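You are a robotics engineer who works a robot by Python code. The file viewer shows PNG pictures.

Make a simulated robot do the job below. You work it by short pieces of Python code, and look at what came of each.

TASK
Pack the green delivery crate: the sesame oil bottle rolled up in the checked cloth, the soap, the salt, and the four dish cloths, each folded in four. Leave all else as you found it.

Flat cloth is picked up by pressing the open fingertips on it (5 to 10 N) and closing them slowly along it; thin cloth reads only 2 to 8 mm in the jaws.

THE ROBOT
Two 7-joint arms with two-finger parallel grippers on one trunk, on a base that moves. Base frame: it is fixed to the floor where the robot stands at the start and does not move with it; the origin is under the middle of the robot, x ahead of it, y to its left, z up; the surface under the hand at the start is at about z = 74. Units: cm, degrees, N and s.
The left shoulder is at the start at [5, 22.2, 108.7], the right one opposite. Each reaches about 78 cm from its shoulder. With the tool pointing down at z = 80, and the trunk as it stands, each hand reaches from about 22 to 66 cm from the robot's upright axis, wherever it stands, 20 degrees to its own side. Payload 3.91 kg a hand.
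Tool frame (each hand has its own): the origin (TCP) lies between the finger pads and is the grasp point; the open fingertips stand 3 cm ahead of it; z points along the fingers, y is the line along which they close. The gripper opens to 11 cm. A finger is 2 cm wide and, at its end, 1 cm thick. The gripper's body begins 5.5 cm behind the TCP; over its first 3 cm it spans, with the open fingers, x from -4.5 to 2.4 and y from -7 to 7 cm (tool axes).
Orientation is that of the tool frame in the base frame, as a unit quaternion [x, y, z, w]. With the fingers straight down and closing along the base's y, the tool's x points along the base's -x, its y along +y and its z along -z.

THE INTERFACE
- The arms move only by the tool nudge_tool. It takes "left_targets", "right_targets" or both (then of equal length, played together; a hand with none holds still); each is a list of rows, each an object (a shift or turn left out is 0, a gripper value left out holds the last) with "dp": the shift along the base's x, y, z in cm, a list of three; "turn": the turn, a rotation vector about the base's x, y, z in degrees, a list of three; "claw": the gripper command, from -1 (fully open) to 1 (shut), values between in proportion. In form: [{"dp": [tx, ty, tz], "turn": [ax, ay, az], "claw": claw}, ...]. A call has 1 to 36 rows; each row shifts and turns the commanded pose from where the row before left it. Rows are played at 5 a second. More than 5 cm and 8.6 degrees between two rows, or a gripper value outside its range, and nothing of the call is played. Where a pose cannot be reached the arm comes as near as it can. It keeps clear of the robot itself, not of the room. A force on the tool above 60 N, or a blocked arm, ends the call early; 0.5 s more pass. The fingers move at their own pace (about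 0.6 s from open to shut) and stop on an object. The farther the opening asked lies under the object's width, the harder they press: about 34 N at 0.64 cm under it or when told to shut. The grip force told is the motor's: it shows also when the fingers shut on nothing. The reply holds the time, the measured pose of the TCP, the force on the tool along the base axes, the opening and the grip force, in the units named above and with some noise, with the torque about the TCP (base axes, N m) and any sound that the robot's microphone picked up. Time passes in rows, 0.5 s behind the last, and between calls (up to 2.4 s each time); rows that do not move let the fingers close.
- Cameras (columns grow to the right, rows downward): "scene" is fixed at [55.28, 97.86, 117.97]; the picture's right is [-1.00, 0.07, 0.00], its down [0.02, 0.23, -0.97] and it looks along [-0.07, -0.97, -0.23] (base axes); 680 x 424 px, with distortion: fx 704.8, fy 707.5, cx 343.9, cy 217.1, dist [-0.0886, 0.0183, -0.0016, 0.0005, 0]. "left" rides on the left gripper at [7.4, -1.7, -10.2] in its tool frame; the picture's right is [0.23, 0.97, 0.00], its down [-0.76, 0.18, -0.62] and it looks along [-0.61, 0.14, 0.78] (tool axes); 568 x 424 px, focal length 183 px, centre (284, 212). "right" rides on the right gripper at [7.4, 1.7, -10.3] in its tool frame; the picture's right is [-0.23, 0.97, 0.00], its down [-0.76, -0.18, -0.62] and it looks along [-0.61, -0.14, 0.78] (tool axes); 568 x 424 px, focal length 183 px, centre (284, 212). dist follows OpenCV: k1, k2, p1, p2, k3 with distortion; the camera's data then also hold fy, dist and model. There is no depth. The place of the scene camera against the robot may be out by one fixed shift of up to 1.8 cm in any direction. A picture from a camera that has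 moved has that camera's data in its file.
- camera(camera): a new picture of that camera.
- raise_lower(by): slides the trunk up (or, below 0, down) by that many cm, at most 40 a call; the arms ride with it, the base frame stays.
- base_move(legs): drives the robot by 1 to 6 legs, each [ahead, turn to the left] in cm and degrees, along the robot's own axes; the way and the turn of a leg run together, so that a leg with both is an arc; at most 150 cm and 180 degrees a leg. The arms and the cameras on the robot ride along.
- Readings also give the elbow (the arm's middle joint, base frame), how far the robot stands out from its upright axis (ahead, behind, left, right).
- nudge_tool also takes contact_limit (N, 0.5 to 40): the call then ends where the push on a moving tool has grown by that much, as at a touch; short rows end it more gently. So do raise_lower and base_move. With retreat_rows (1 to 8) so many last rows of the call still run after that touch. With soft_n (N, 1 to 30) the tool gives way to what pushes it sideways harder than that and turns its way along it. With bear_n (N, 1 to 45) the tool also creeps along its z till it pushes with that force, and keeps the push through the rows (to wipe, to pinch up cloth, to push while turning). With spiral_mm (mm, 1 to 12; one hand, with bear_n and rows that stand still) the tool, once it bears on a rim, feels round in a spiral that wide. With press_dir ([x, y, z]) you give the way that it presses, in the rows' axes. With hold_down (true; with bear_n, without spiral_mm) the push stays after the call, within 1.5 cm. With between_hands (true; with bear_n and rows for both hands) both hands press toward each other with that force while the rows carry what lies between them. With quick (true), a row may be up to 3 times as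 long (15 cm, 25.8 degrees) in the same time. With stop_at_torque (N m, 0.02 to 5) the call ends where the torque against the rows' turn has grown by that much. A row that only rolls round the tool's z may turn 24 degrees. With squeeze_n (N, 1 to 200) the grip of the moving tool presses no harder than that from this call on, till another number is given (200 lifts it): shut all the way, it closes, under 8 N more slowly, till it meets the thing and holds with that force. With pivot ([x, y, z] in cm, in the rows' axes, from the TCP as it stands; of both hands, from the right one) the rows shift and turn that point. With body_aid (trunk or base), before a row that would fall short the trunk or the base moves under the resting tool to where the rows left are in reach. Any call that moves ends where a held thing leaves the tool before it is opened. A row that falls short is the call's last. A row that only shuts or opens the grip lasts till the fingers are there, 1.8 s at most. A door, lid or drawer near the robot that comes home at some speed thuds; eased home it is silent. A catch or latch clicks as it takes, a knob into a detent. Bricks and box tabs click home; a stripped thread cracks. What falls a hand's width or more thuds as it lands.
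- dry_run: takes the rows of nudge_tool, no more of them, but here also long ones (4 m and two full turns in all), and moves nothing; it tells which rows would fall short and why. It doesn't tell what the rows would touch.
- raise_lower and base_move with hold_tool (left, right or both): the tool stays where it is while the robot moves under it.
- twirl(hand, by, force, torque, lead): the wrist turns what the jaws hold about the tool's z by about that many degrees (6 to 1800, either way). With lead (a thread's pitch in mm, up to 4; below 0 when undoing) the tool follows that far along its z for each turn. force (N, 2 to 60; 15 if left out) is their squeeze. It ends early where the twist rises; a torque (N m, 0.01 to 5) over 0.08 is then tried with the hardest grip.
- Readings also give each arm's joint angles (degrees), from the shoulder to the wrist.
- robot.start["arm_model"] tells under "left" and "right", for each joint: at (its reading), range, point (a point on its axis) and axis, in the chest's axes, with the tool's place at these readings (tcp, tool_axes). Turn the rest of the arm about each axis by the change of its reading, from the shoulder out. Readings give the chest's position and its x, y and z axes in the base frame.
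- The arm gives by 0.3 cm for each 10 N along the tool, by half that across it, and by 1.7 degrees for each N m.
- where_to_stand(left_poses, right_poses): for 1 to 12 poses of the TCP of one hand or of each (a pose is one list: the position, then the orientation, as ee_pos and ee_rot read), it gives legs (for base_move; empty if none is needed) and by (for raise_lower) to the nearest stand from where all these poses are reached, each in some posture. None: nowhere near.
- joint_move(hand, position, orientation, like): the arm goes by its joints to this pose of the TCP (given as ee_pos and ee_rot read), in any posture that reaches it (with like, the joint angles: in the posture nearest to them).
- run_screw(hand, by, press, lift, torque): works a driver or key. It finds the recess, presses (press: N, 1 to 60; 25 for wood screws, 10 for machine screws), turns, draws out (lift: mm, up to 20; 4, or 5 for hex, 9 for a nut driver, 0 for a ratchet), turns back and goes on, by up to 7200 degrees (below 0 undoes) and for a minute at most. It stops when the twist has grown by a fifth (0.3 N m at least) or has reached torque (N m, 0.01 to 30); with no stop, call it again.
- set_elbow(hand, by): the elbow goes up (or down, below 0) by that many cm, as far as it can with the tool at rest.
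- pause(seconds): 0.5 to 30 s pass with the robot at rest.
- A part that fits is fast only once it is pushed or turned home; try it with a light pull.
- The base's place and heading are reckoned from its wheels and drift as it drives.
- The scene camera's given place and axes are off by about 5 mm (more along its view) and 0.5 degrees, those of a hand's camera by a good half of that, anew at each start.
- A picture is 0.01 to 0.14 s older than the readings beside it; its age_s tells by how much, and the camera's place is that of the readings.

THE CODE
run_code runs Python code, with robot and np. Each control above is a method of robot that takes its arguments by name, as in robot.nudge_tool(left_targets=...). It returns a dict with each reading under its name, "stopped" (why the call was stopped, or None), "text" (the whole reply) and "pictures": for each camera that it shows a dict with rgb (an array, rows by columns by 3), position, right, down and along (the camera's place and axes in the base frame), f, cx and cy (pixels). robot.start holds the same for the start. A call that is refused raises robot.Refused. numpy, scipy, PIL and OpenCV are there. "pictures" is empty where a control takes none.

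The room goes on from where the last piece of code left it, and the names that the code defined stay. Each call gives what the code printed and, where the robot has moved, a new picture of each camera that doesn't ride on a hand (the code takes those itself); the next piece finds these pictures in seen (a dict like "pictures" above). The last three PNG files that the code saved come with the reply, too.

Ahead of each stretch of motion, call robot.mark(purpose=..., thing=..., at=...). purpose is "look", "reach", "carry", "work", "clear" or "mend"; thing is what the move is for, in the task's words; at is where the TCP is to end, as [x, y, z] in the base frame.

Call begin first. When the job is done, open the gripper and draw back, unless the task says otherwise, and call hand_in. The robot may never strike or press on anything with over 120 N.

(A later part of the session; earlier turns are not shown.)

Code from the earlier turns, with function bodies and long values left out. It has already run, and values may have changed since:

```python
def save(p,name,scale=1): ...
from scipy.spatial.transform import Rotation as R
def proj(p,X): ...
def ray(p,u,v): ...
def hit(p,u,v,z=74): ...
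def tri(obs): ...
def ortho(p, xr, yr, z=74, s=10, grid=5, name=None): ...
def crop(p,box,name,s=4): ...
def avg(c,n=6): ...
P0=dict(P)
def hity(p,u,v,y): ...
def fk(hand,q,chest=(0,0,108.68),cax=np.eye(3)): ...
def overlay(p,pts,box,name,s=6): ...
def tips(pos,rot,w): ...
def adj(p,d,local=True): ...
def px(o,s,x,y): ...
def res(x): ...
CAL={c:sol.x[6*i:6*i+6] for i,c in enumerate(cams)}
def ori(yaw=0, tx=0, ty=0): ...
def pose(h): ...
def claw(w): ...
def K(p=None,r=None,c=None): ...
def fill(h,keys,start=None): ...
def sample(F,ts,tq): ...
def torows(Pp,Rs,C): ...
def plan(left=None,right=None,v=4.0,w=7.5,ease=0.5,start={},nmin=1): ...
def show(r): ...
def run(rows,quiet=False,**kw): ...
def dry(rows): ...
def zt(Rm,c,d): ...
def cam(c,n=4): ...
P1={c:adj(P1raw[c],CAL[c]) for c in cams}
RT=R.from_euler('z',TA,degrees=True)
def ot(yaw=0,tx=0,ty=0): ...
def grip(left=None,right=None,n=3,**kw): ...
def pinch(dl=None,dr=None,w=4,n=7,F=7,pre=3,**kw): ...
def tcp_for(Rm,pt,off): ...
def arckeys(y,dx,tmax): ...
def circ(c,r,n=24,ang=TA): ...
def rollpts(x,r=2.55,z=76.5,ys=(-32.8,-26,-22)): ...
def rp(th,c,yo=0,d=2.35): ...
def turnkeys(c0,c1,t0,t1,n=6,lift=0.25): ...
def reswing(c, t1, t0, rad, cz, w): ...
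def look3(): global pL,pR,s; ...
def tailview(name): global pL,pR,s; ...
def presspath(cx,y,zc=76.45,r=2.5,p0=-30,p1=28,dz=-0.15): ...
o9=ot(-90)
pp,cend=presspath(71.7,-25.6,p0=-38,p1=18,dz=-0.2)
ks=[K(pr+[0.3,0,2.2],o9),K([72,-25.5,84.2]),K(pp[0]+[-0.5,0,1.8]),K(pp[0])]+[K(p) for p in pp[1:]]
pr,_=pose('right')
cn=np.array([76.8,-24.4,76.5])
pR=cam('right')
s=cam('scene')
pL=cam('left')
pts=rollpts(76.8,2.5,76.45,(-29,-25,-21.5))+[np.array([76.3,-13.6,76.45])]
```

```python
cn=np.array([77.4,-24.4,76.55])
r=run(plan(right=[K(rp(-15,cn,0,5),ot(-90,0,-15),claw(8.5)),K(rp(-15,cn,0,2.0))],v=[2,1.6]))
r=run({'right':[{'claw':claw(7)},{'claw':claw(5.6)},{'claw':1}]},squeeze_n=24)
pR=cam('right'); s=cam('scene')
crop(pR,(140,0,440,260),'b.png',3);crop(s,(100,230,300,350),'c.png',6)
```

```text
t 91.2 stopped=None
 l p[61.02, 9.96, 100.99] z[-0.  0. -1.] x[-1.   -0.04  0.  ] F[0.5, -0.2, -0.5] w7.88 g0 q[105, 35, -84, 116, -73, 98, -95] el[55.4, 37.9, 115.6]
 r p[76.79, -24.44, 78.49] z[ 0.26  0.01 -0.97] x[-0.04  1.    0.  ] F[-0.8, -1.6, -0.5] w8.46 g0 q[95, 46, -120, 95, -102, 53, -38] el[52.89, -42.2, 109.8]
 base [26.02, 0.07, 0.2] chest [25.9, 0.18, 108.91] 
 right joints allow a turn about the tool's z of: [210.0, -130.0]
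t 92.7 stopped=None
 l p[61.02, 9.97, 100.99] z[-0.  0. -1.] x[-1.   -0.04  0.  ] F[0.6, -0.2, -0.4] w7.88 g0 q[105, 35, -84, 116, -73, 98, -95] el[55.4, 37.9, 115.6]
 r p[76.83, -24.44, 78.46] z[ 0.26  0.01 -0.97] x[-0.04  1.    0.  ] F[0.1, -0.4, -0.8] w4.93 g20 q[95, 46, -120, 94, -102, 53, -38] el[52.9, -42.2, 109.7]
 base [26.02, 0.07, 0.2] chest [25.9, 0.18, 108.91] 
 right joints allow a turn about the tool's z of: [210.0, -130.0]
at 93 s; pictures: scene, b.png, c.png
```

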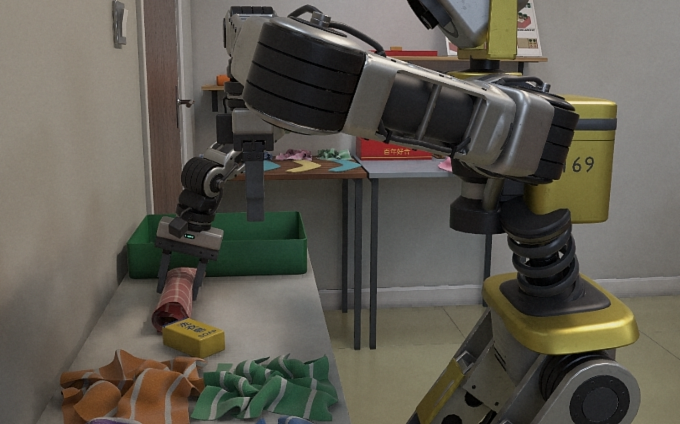

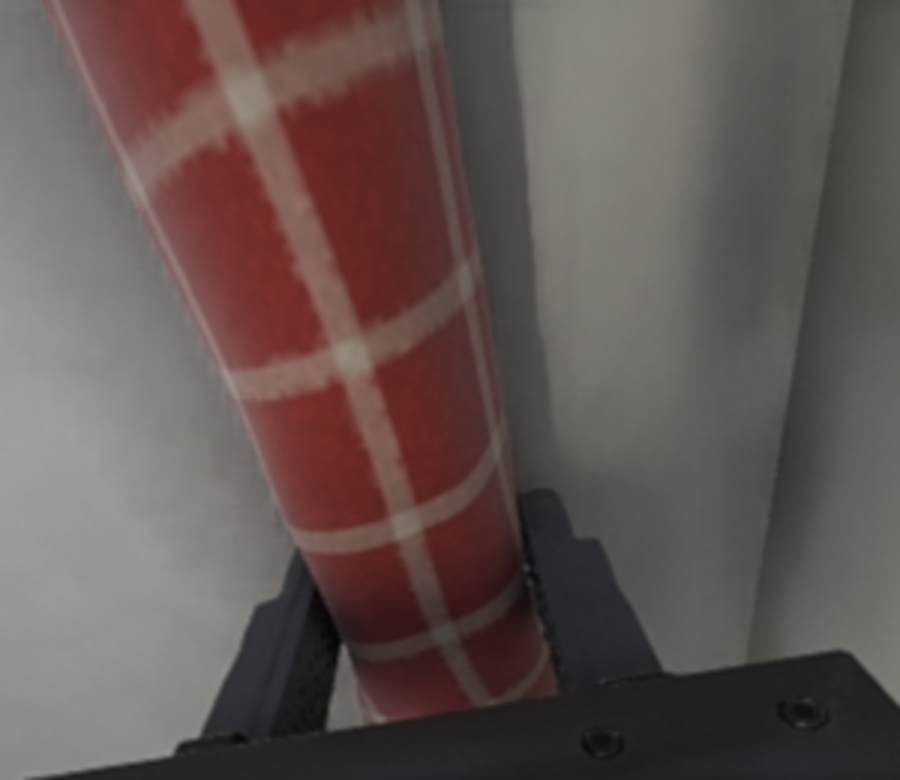

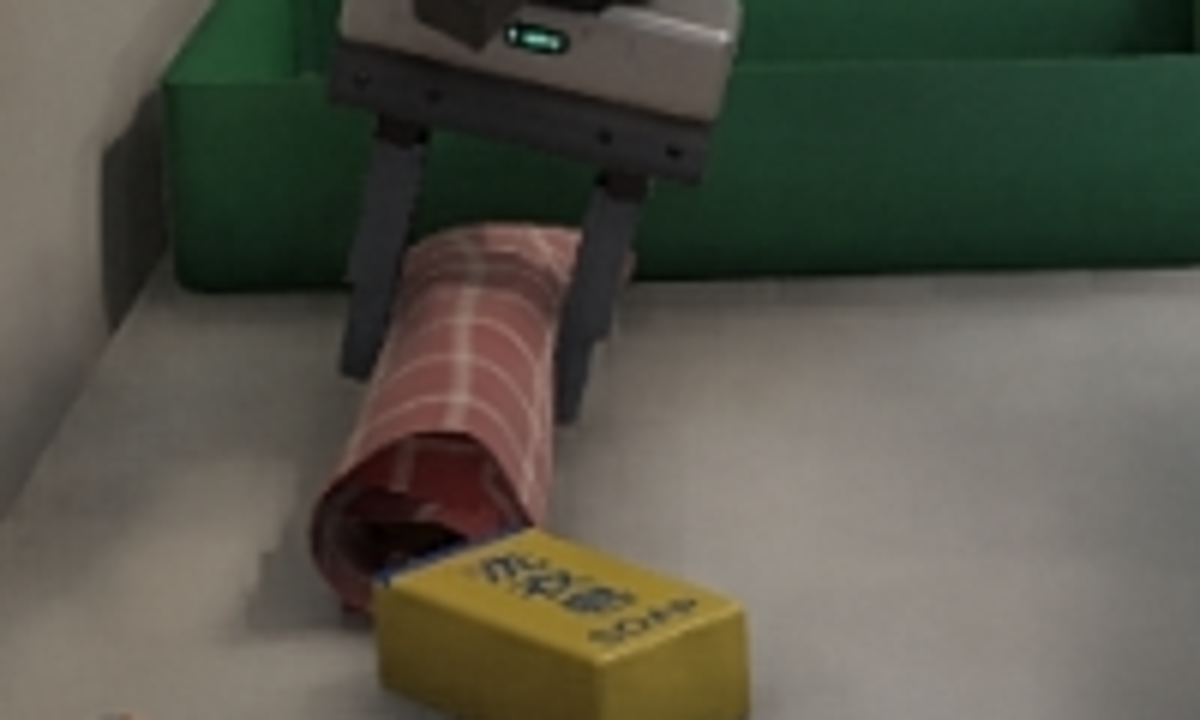

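```python
def ro(yaw,th): # roll grip orientation: tilt th about the roll's own axis, then yaw
    return RT*R.from_euler('z',yaw+90,degrees=True)*ori(-90,0,th)
def rk(c,yaw,th,cl=None,yo=0,d=2.0): return K(tcp_for(ro(yaw,th),c,[0,yo,d]),ro(yaw,th),cl)
ks=[rk([76.2,-24.8,79.5],-90,-5),rk([73.5,-29,87],-75,5),rk([72,-43,90],-35,12),rk([72,-56.5,87.5],0,15)]
rows=plan(right=ks,v=[1.5,3,3.5,3.5],w=6.5); d=dry(rows)
robot.mark(purpose='carry',thing='sesame oil bottle in the checked cloth',at=[72,-60,78.6])
r=run(rows)
pR=cam('right'); s=cam('scene')
save(pR,'b.png',2);crop(s,(110,170,330,300),'c.png',6)
ortho(pR,(48,94),(-72,-34),z=81.3,s=20,name='a.png')
```

```text
18 rows: right hand would fall short: row 17, 18 (row 17: joint 7 at its end (1 is at the shoulder); short by 0.5 cm and 1.0 degrees; another posture of the arm reaches the last pose; with body_aid the robot looks for a place from which the rows are in reach)
t 96.6 stopped=None
 l p[61.04, 9.96, 101.01] z[-0.  0. -1.] x[-1.   -0.04  0.  ] F[0.4, -0.1, -0.7] w7.88 g0 q[105, 35, -84, 116, -73, 98, -95] el[55.4, 37.9, 115.6]
 r p[72.03, -54.3, 89.94] z[-0.01 -0.26 -0.97] x[-1.    0.04  0.  ] F[-1.1, -1.1, -2.3] w4.93 g20 q[116, 66, -130, 73, -90, 80, -173] el[43.9, -48.5, 113.8]
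 base [26.02, 0.07, 0.2] chest [25.92, 0.15, 108.95] 
 right hand out of reach, approached as far as the arm can: row 17 (row 17: joint 7 at its end (1 is at the shoulder); short by 0.5 cm and 1.0 degrees) | right joints allow a turn about the tool's z of: [340.0, 0.0]
at 103 s; pictures: scene, b.png, c.png, a.png
```

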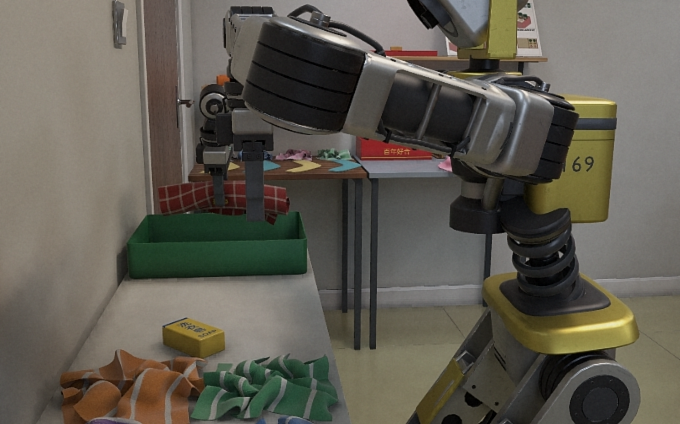

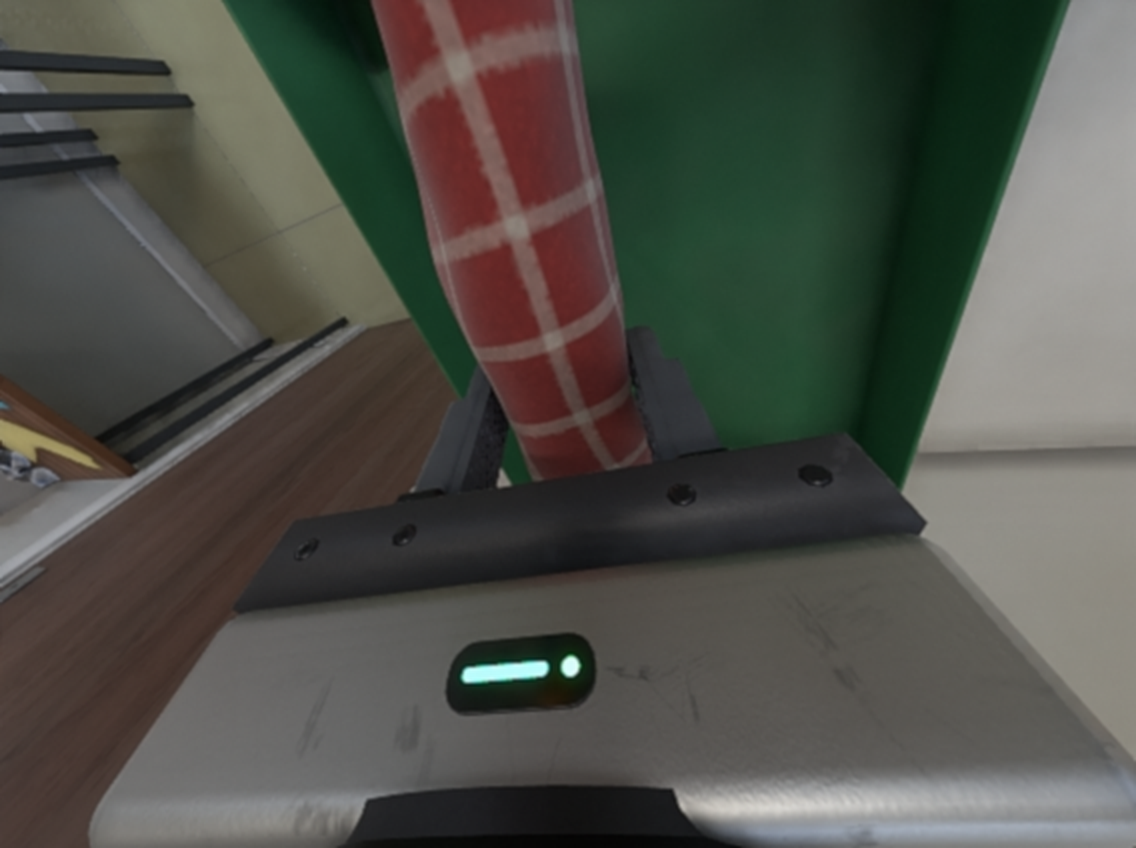

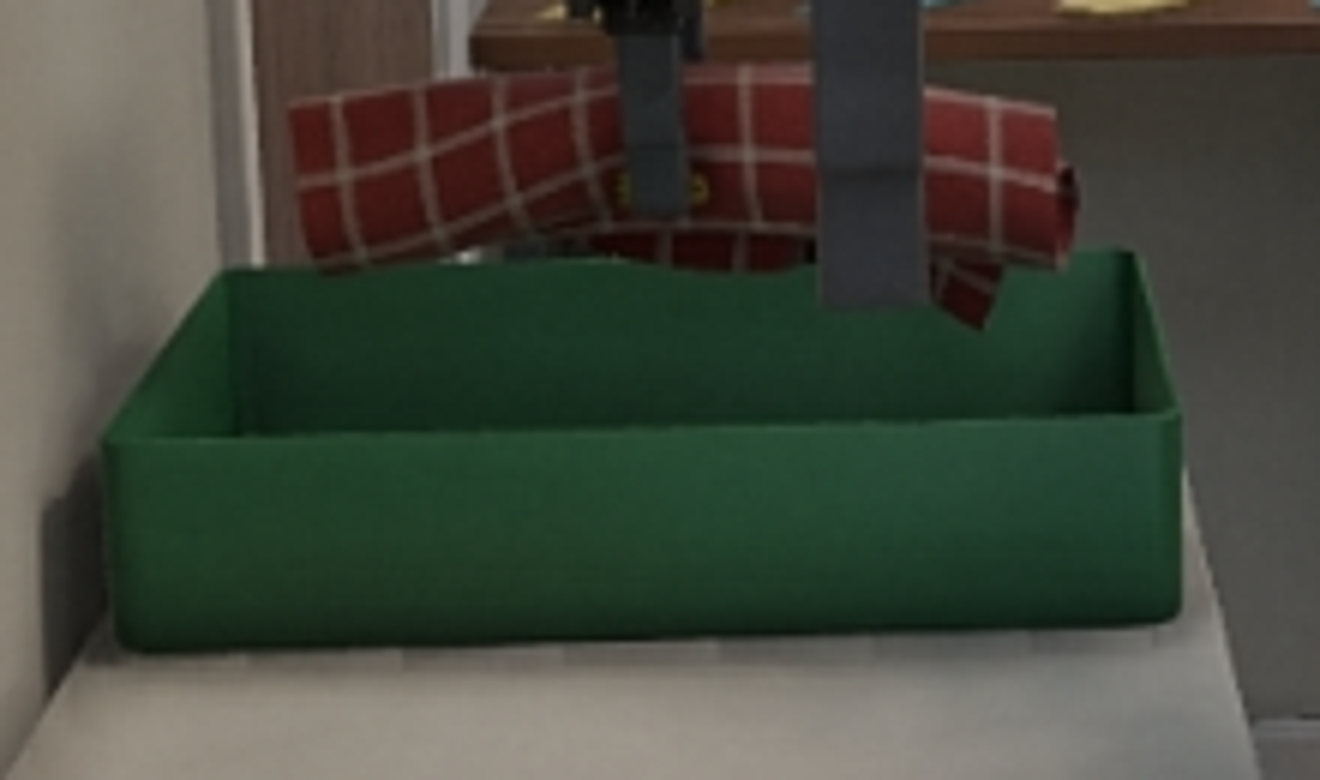

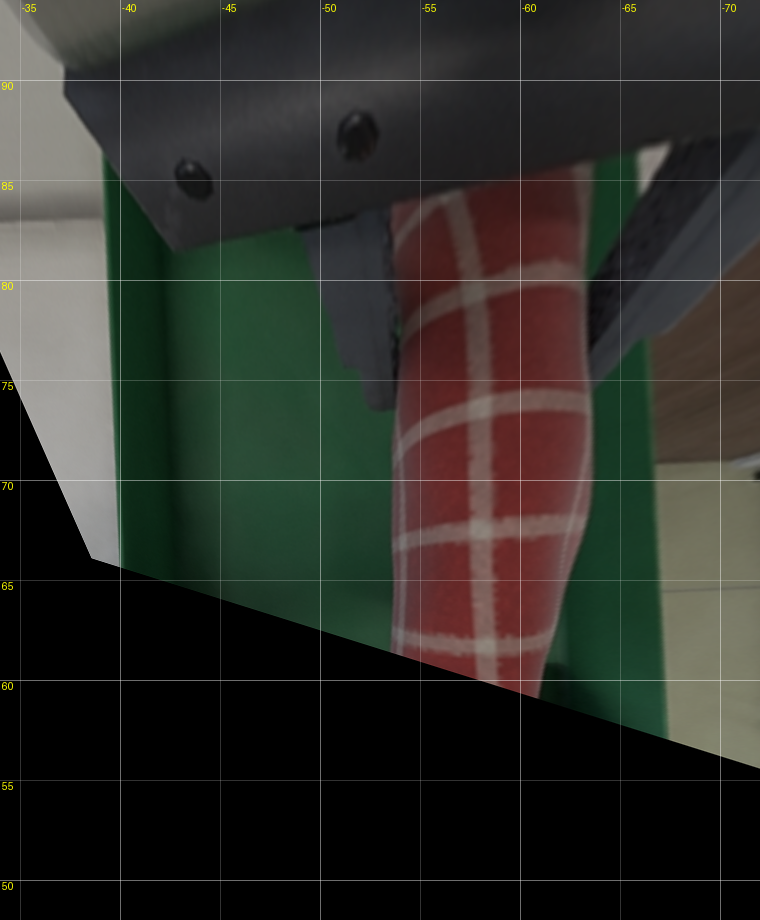

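```python
for x,y,yaw,th in [(71,-60.6,-3,25),(71,-60.6,-6,25),(71,-60.3,-9,25),(71,-60.6,-6,15),(71,-60.6,-6,32),(71,-46.5,0,10)]:
    ks=[rk([x,y+2.5,81.5],yaw,th-3),rk([x,y+1,77.8],yaw,th),rk([x,y,77],yaw,th)]
    print(x,y,yaw,th); dry(plan(right=ks,v=[2.5,2,1]))
for u,v in [(290,108),(1075,200)]: print(hity(s,*px((110,170),6,u,v),-54))
```

```text
71 -60.6 -3 25
8 rows: every row is in reach
71 -60.6 -6 25
8 rows: every row is in reach
71 -60.3 -9 25
8 rows: every row is in reach
71 -60.6 -6 15
8 rows: right hand would fall short: row 1, 2, 3, 4 (row 1: joint 7 at its end (1 is at the shoulder); short by 0.8 cm and 1.0 degrees; another posture of the arm reaches the last pose; with body_aid the robot looks for a place from which the rows are in reach)
71 -60.6 -6 32
8 rows: every row is in reach
71 -46.5 0 10
10 rows: every row is in reach
[ 85.28685296 -54.          89.5899692 ]
[ 57.25034506 -54.          85.89139294]
at 108 s; pictures: scene
```

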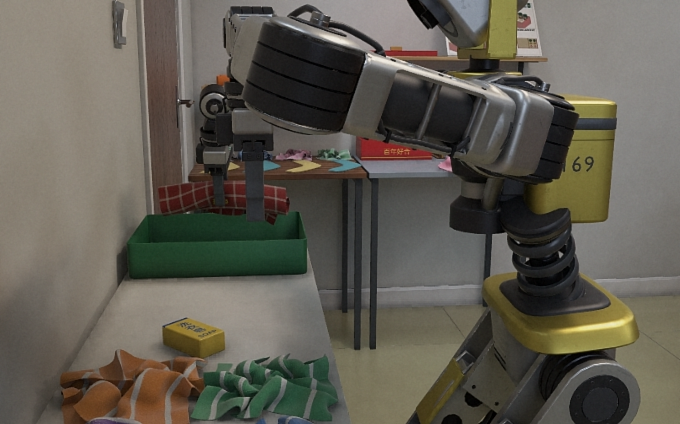

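```python
def go(rows,**kw):
    d=dry(rows)
    assert 'every row' in d['text']
    return run(rows,**kw)
ks=[rk([71.6,-57.5,82],-2,21),rk([71.5,-59.3,78.6],-2,24),rk([71.5,-60.7,77.4],-2,24)]
robot.mark(purpose='carry',thing='sesame oil bottle in the checked cloth',at=[71.5,-60,78.7])
go(plan(right=ks,v=[2.5,2,1]))
r=run({'right':[{'dp':[0,-0.05,-0.2]}]*6},contact_limit=5)
pR=cam('right'); s=cam('scene')
save(pR,'b.png',2)
```

```text
8 rows: every row is in reach
t 111.6 stopped=None
 l p[61.03, 9.95, 100.98] z[-0.  0. -1.] x[-1.   -0.04  0.  ] F[-0.3, -0.2, -0.3] w7.88 g0 q[104, 35, -84, 116, -73, 98, -95] el[55.4, 37.9, 115.6]
 r p[71.44, -59.88, 79.28] z[ 0.   -0.41 -0.91] x[-1. -0. -0.] F[0.9, -1.8, -2.0] w4.93 g20 q[98, 63, -132, 64, -97, 62, -172] el[46.0, -47.8, 109.7]
 base [26.02, 0.07, 0.2] chest [25.91, 0.15, 108.95] 
 right joints allow a turn about the tool's z of: [340.0, 0.0]
t 113.4 stopped=stopped in row 6 (right hand): the force on the tool changed by as much as was asked; the commanded pose now lies on the row's line, as far along as the tool got
 l p[61.02, 9.96, 100.98] z[-0.  0. -1.] x[-1.   -0.04  0.  ] F[-0.5, -0.3, 0.1] w7.88 g0 q[104, 35, -84, 116, -73, 98, -95] el[55.4, 37.9, 115.6]
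 r p[71.52, -59.98, 78.74] z[ 0.01 -0.41 -0.91] x[-1.   -0.01 -0.  ] F[-0.2, -0.1, 0.1] w4.93 g20 q[99, 61, -136, 63, -94, 59, -172] el[46.6, -47.4, 110.1]
 base [26.02, 0.07, 0.2] chest [25.9, 0.17, 108.97] 
 right joints allow a turn about the tool's z of: [340.0, 0.0] | stopped in row 6 (right hand): the force on the tool changed by as much as was asked; the commanded pose now lies on the row's line, as far along as the tool got
at 113 s; pictures: scene, b.png
```

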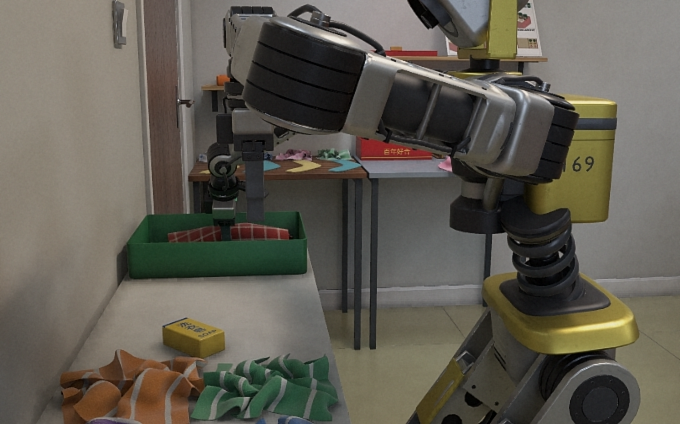

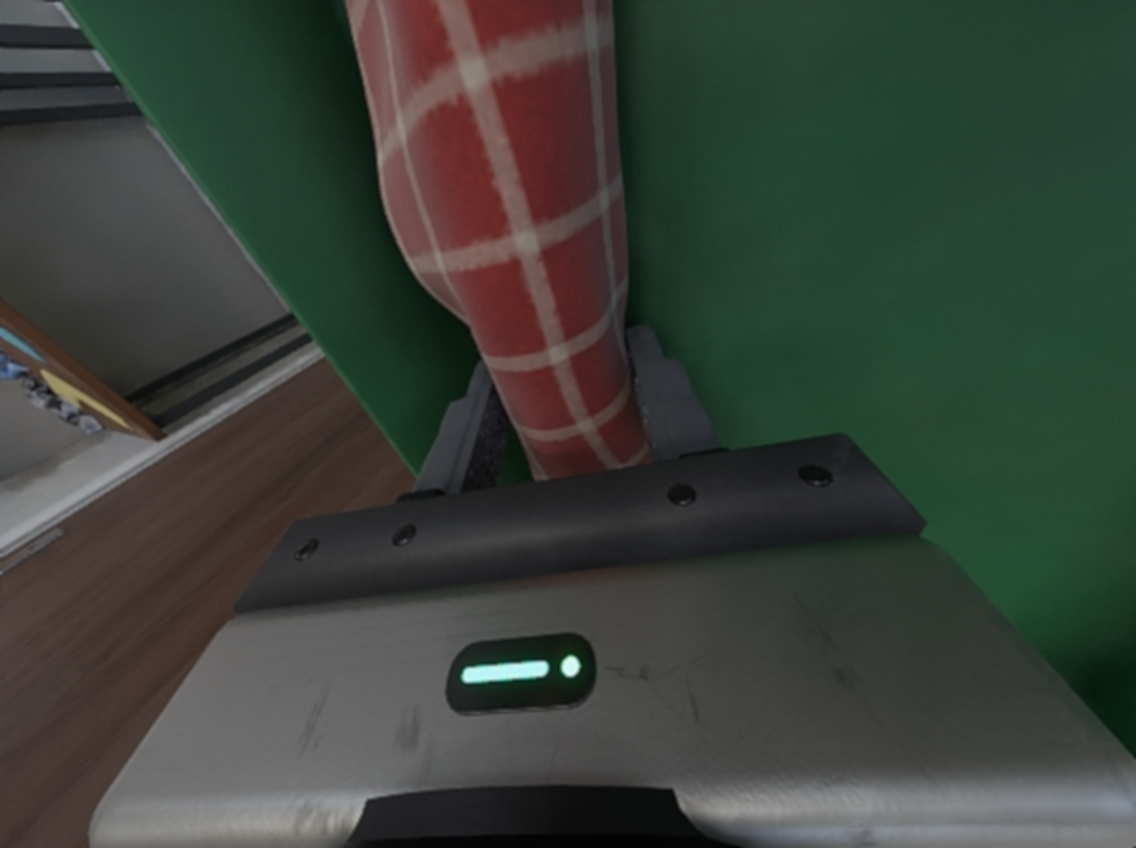

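```python
pr,rr=pose('right'); zt_=rr.as_matrix()[:,2]
robot.mark(purpose='clear',thing='sesame oil bottle in the checked cloth',at=[69,-46,95])
ks=[K(pr+[0,0.45,0.55],None,claw(7.3)),K(pr+[0,0.45,0.55]-4.5*zt_,None,claw(7.6)),K([69,-46,95],ot(-22,-8),claw(8))]
go(plan(right=ks,v=[0.25,1.8,3.5]),squeeze_n=200)
pR=cam('right'); s=cam('scene')
save(pR,'b.png',2);crop(s,(110,170,330,300),'c.png',6)
ortho(pR,(48,94),(-72,-34),z=77,s=20,name='a.png')
```

```text
12 rows: every row is in reach
t 116.4 stopped=None
 l p[61.02, 9.96, 100.99] z[-0.  0. -1.] x[-1.   -0.04  0.  ] F[-0.6, -0.3, 0.0] w7.88 g0 q[104, 35, -84, 116, -73, 98, -95] el[55.4, 37.9, 115.6]
 r p[68.86, -46.02, 94.97] z[ 0.01 -0.14 -0.99] x[-0.94  0.34 -0.05] F[-0.7, -1.5, -0.3] w7.88 g0 q[115, 74, -112, 92, -91, 94, -143] el[40.6, -50.0, 112.5]
 base [26.02, 0.07, 0.2] chest [25.9, 0.17, 108.97] 
 right joints allow a turn about the tool's z of: [310.0, -20.0]
at 116 s; pictures: scene, b.png, c.png, a.png
```

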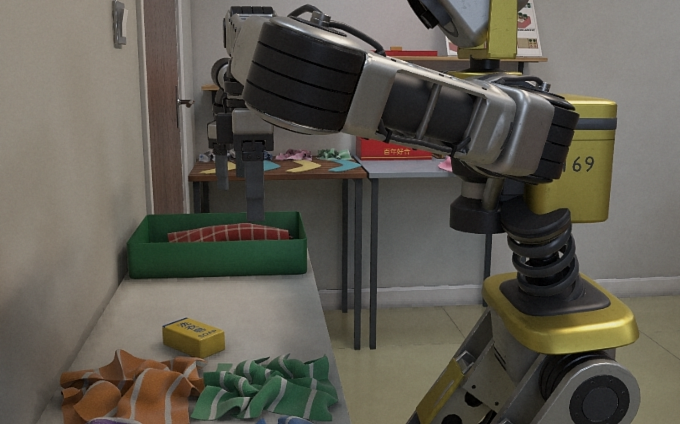

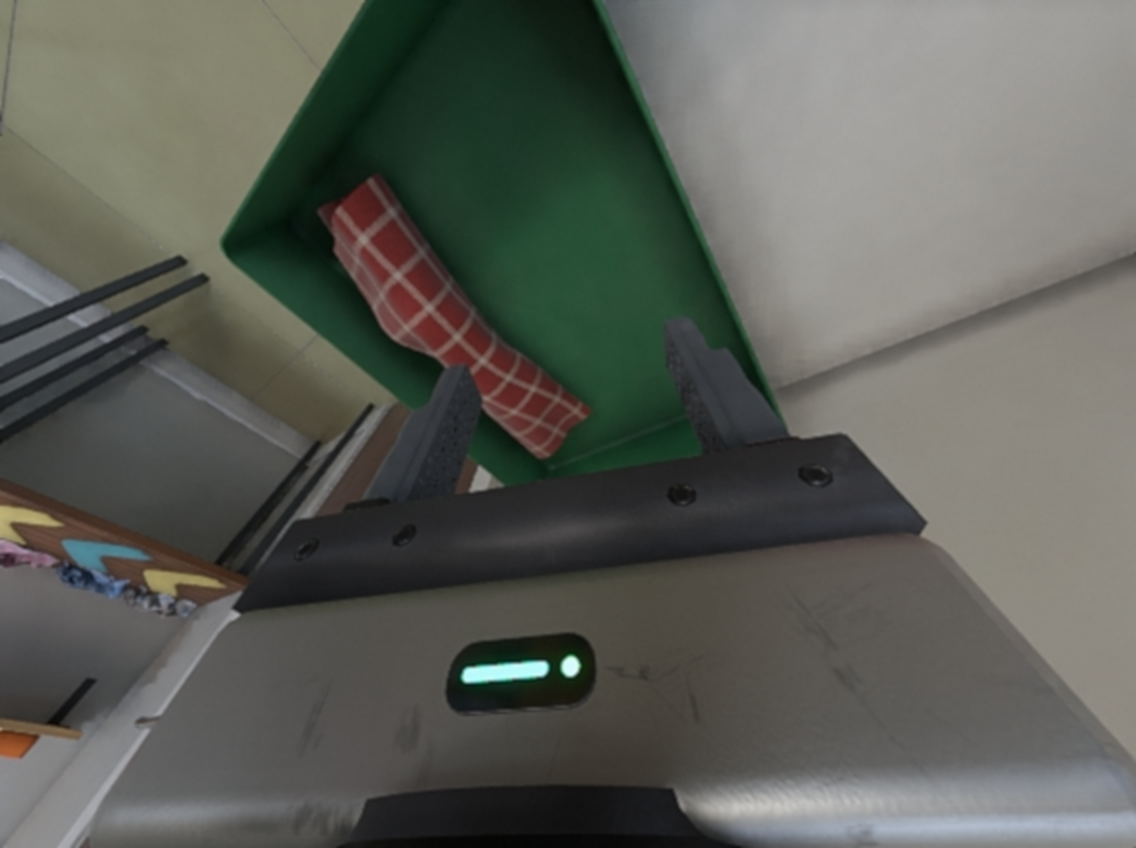

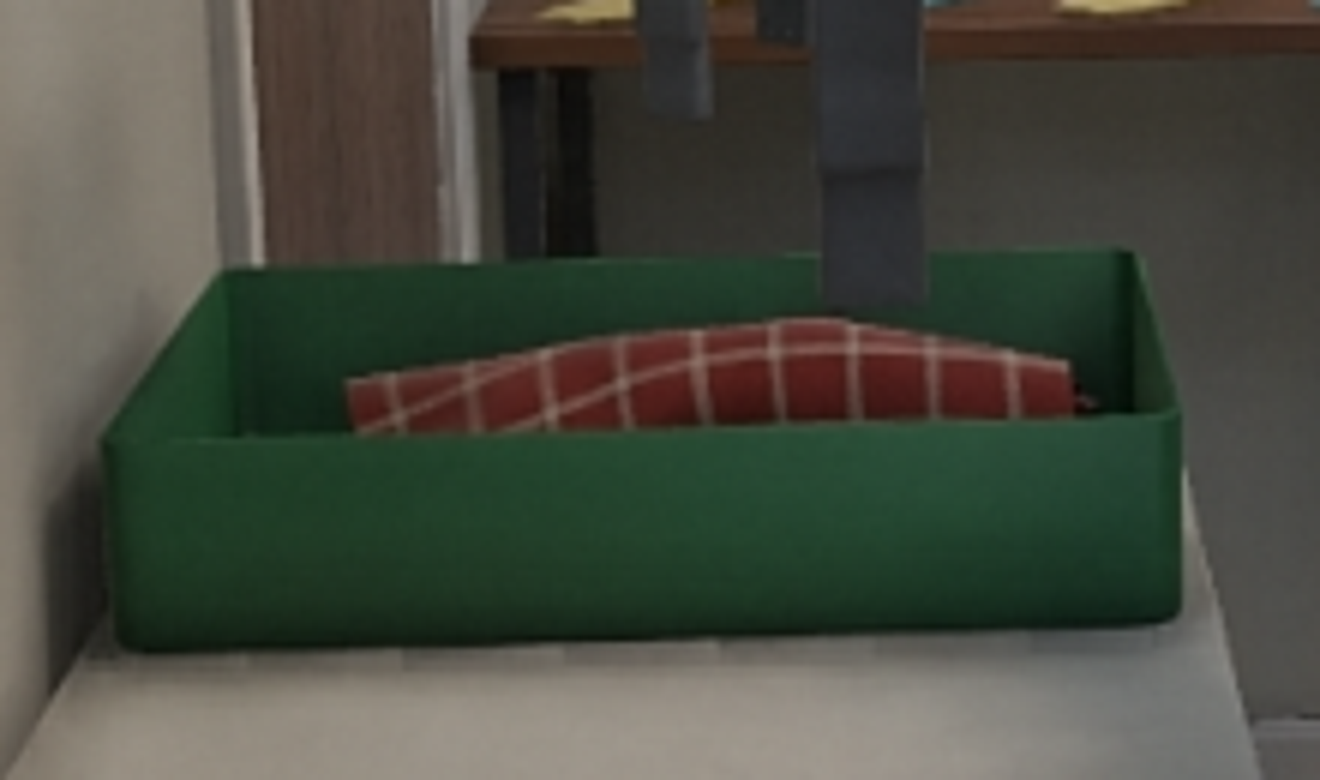

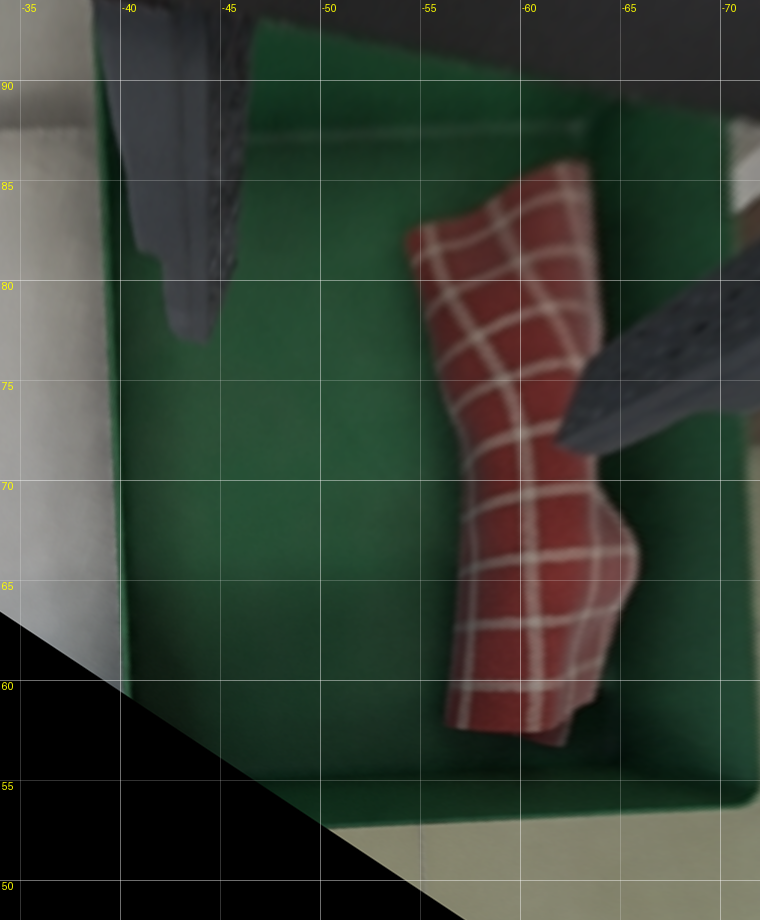

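```python
pL=cam('left',8)
crop(P1['left'],(430,155,530,215),'a.png',12)
crop(adj(P0['left'],CAL['left']),(385,225,445,270),'b.png',16)
u,v=proj(pL,[65,63,77]); print(u,v)
crop(pL,(int(u)-50,int(v)-30,int(u)+50,int(v)+30),'c.png',12)
```

```text
498.35463762437365 205.221936942444
at 116 s; pictures: a.png, b.png, c.png
```

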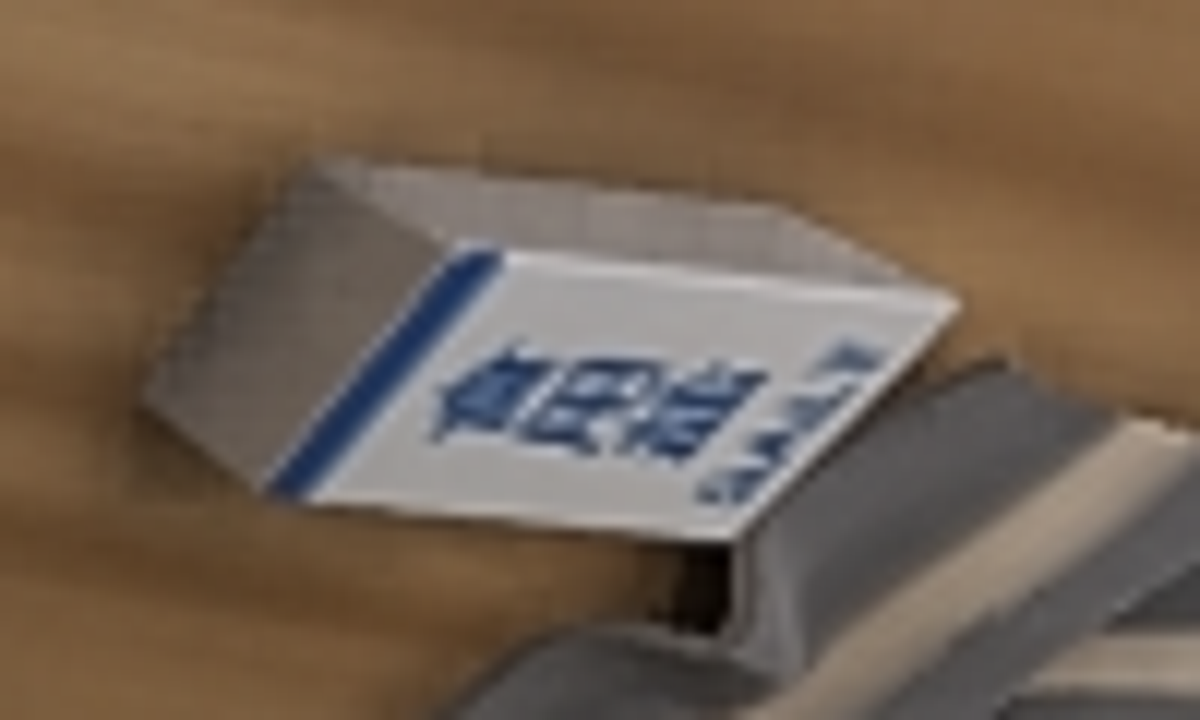

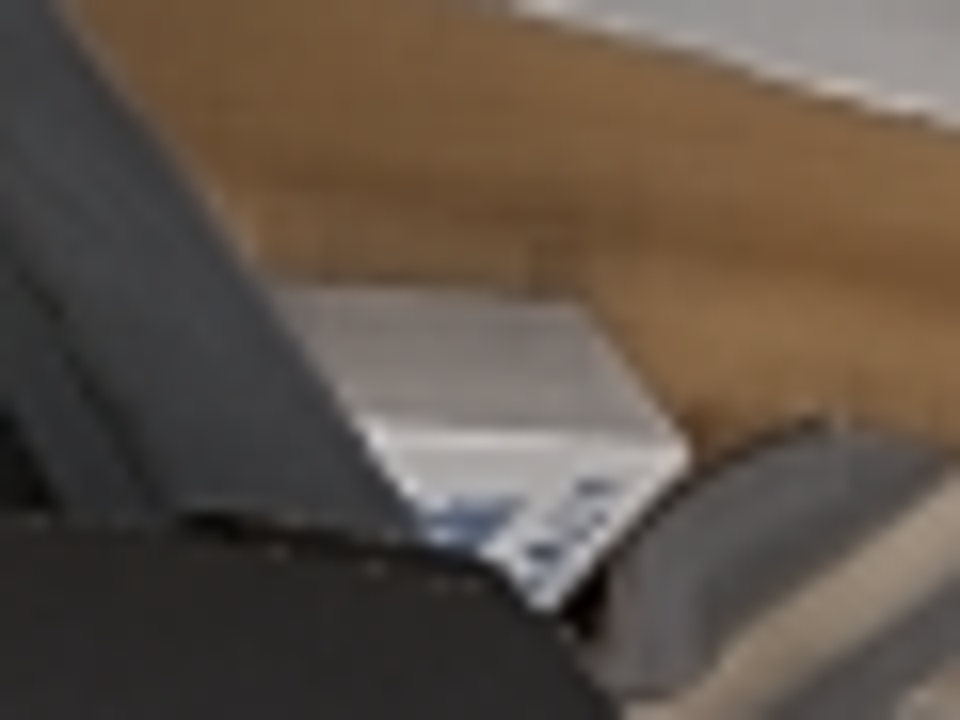

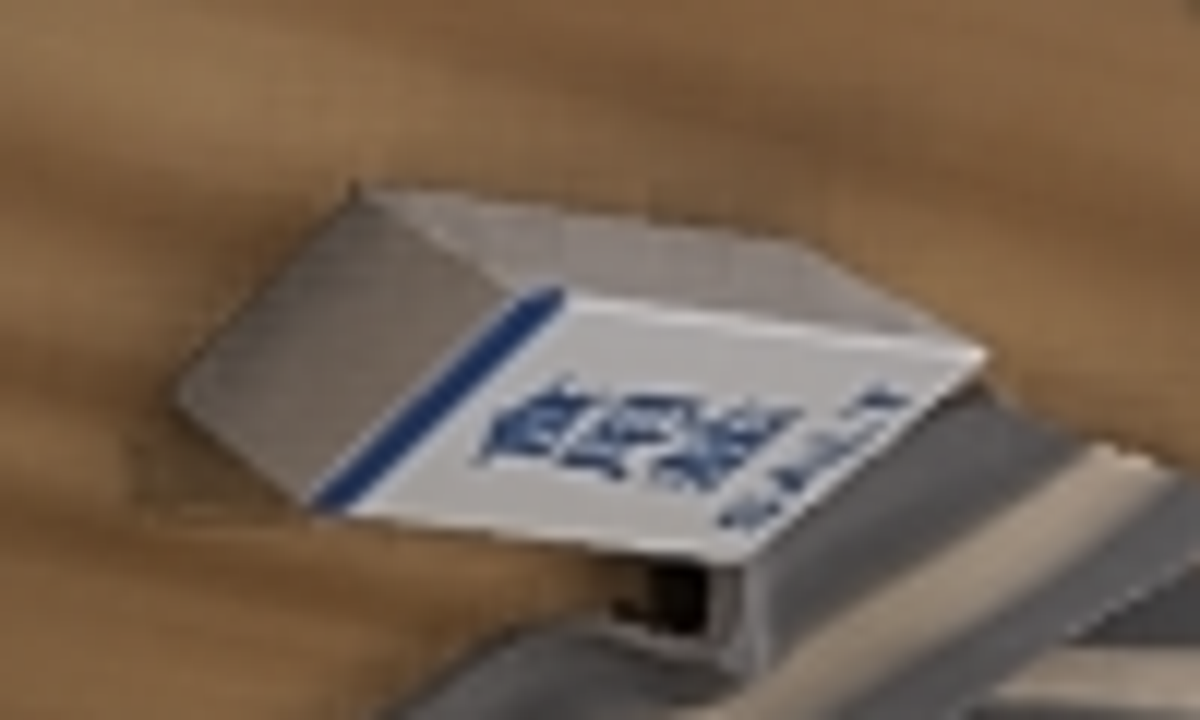

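```python
A_=P1['left'];B_=adj(P0['left'],CAL['left']);C_=pL
oa=(430,155);ob=(385,225);oc=(448,175)
print(tri([(A_,*px(oa,12,962,297)),(B_,*px(ob,16,690,450)),(C_,*px(oc,12,992,350))]))
print(tri([(A_,*px(oa,12,735,543)),(B_,*px(ob,16,545,613)),(C_,*px(oc,12,738,565))]))
print(tri([(A_,*px(oa,12,780,205)),(B_,*px(ob,16,580,298)),(C_,*px(oc,12,800,240))]))
print(tri([(A_,*px(oa,12,462,245)),(C_,*px(oc,12,528,288))]))
for z in (77,77.5,78):
  print(z,[hit(A_,*px(oa,12,*uv),z).round(1) for uv in [(962,297),(735,543),(262,492),(462,245)]])
for z in (73.5,74):
  print(z,[hit(A_,*px(oa,12,*uv),z).round(1) for uv in [(780,205),(138,400),(312,155)]])
# tray corner near the salt
print(tri([(A_,1014/2,212/2),(B_,*px((368,170),7,270,358))]))
print(tri([(A_,962/2,205/2),(B_,*px((368,170),7,198,262))]))
```

```text
(array([62.46876608, 67.96725338, 77.92602599]), [array([-0.2, -0.1]), array([0.2, 0.2]), array([-0.1, -0. ])])
(array([67.90058332, 69.311891  , 77.62375615]), [array([-0.5, -0.2]), array([0.3, 0.4]), array([-0.1, -0.2])])
(array([62.47361125, 68.15220199, 74.12054568]), [array([-0.1, -0.2]), array([0.2, 0.2]), array([-0.2,  0. ])])
(array([63.82410123, 58.94005545, 77.47580204]), [array([ 0., -0.]), array([-0.,  0.])])
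77 [array([62.7, 69.4, 77. ]), array([68.1, 70.4, 77. ]), array([69.3, 60.2, 77. ]), array([63.9, 59.5, 77. ])]
77.5 [array([62.6, 68.7, 77.5]), array([68. , 69.7, 77.5]), array([69.1, 59.6, 77.5]), array([63.8, 58.9, 77.5])]
78 [array([62.5, 67.9, 78. ]), array([67.8, 68.9, 78. ]), array([68.9, 59. , 78. ]), array([63.7, 58.3, 78. ])]
73.5 [array([62.6, 69.1, 73.5]), array([69.3, 60.1, 73.5]), array([63.9, 59.2, 73.5])]
74 [array([62.5, 68.4, 74. ]), array([69.2, 59.6, 74. ]), array([63.8, 58.7, 74. ])]
(array([51.72504657, 52.12477299, 79.3894563 ]), [array([-1.4, -0.4]), array([0.7, 0.5])])
(array([51.83102048, 52.63514286, 73.69354673]), [array([-2.6, -0.7]), array([1.5, 0.9])])
at 116 s; pictures: none, as the robot has not moved
```

```python
def ow(yaw,a=0,b=0): return R.from_euler('z',yaw,degrees=True)*ori(0,b,-a)
def Lv(psi): return np.array([np.cos(np.radians(psi)),np.sin(np.radians(psi)),0])
def saltL(c,psi,back=0,cl=None): # c: centre of the box
    o=ow(psi,45); return K(zt(o,np.array(c)-2.2*Lv(psi)+[0,0,0.15],2+back),o,cl)
def saltR(c,psi,back=0,cl=None):
    o=ow(psi,-18); return K(zt(o,np.array(c)+2.3*Lv(psi)+[0,0,0.0],2+back),o,cl)
SC=np.array([65.8,63.9,75.85]); SP=96.7
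for H,psi in [([63,-8,85],-50),([63,-4,85],-45),([65,-10,85],-55)]:
    rows=plan(left=[K([62,35,95],ow(50,25)),saltL(SC,SP,7),saltL(SC,SP),saltL(SC+[0,-3,8],SP),saltL([66,28,90],25),saltL(H,psi),saltL(H,psi)],
      right=[K(),K(),K(),K(),K([66,-30,98],ow(-50,-10)),saltR(H,psi,7),saltR(H,psi)])
    dry(rows)
```

```text
48 rows: left hand would fall short: row 16, 17, 18, 19, 20, 21, 22, 23, 24 (row 16: joint 4 at its end (1 is at the shoulder); short by 0.9 cm and 2.0 degrees; another posture of the arm reaches the last pose; with body_aid the robot looks for a place from which the rows are in reach)
48 rows: left hand would fall short: row 17, 18, 19, 20, 21, 22, 23, 24 (row 17: joint 4 at its end (1 is at the shoulder); short by 4.6 cm and 10.0 degrees; another posture of the arm reaches the last pose; with body_aid the robot looks for a place from which the rows are in reach)
49 rows: left hand would fall short: row 16, 17, 18, 19, 20, 21, 22, 23 (row 16: joint 4 at its end (1 is at the shoulder); short by 1.0 cm and 3.0 degrees; another posture of the arm reaches the last pose; with body_aid the robot looks for a place from which the rows are in reach)
at 116 s; pictures: scene
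```

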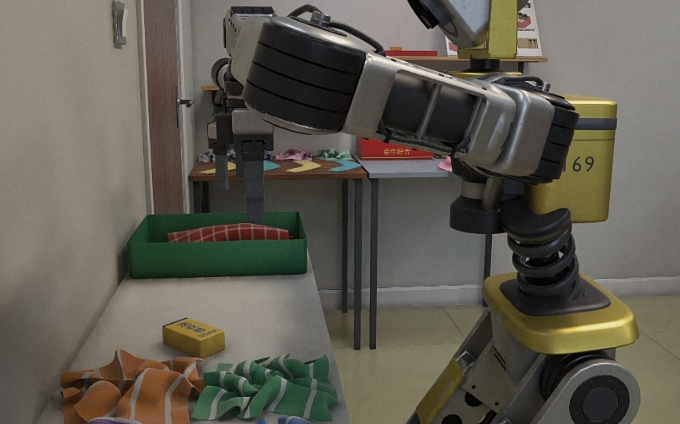

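```python
for H,psi in [([68,-10,84],-50),([70,-8,84],-45)]:
    rows=plan(left=[K([64,35,95],ow(50,20)),saltL(SC,SP,7),saltL(SC,SP),saltL(SC+[1.5,-3,7],SP),saltL([77,28,87],25),saltL(H,psi),saltL(H,psi)],
      right=[K(),K(),K(),K(),K([72,-30,98],ow(-50,-10)),saltR(H,psi,7),saltR(H,psi)])
    dry(rows)
SO=np.array([71.75,-4.7,77.8])
dry(plan(right=[K([71,-20,92],ow(-38)),K(SO+[0,0,5],ow(-42)),K(SO),K(SO+[0,-2,8],ow(-50)),K([64,-35,92],ow(-125)),K([60,-53,86],ow(-177.7)),K([60,-53,78.2],ow(-177.7))]))
```

```text
48 rows: every row is in reach
47 rows: every row is in reach
41 rows: every row is in reach
at 116 s; pictures: scene
```

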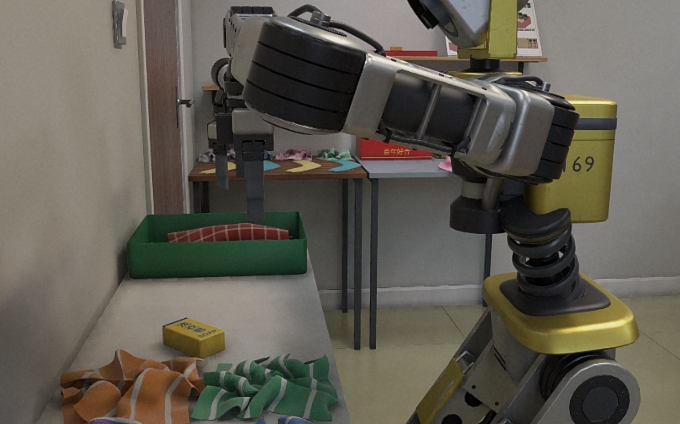

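```python
robot.mark(purpose='reach',thing='soap',at=SO.tolist())
go(plan(right=[K([71,-20,93],ow(-38)),K(SO+[0,0,5],ow(-42),claw(7.5))],left=[K([64,35,96],ow(50,20)),saltL(SC,SP,7,claw(8.5))],v=4.4,w=8))
pR=cam('right'); pL=cam('left')
def boxpts(c,psi,l,w,h): return [np.array(c)+a*l/2*Lv(psi)+b*w/2*Lv(psi+90)+[0,0,h/2] for a in(-1,1) for b in(-1,1)]
overlay(pR,boxpts([71.75,-4.7,75.5],-42,8.7,4.7,3),(134,40,434,260),'a.png',4)
overlay(pL,boxpts(SC,SP,9.7,5.4,3.7)+boxpts(SC,SP,9.7,5.4,-3.7),(134,40,434,260),'b.png',4)
```

```text
15 rows: every row is in reach
t 119.9 stopped=None
 l p[66.81, 55.43, 82.38] z[-0.09  0.71 -0.7 ] x[ 0.08 -0.7  -0.71] F[0.5, 0.4, 0.1] w8.46 g0 q[83, 69, -107, 89, -131, 92, -55] el[42.9, 49.6, 107.0]
 r p[71.77, -4.65, 82.8] z[-0. -0. -1.] x[-0.75  0.67  0.  ] F[0.4, -2.6, -0.7] w7.60 g0 q[96, 18, -112, 88, -83, 70, -70] el[59.9, -29.1, 111.3]
 base [26.02, 0.07, 0.2] chest [25.89, 0.17, 108.99] 
 left joints allow a turn about the tool's z of: [120.0, -230.0] | right joints allow a turn about the tool's z of: [250.0, -100.0]
at 120 s; pictures: scene, a.png, b.png
```

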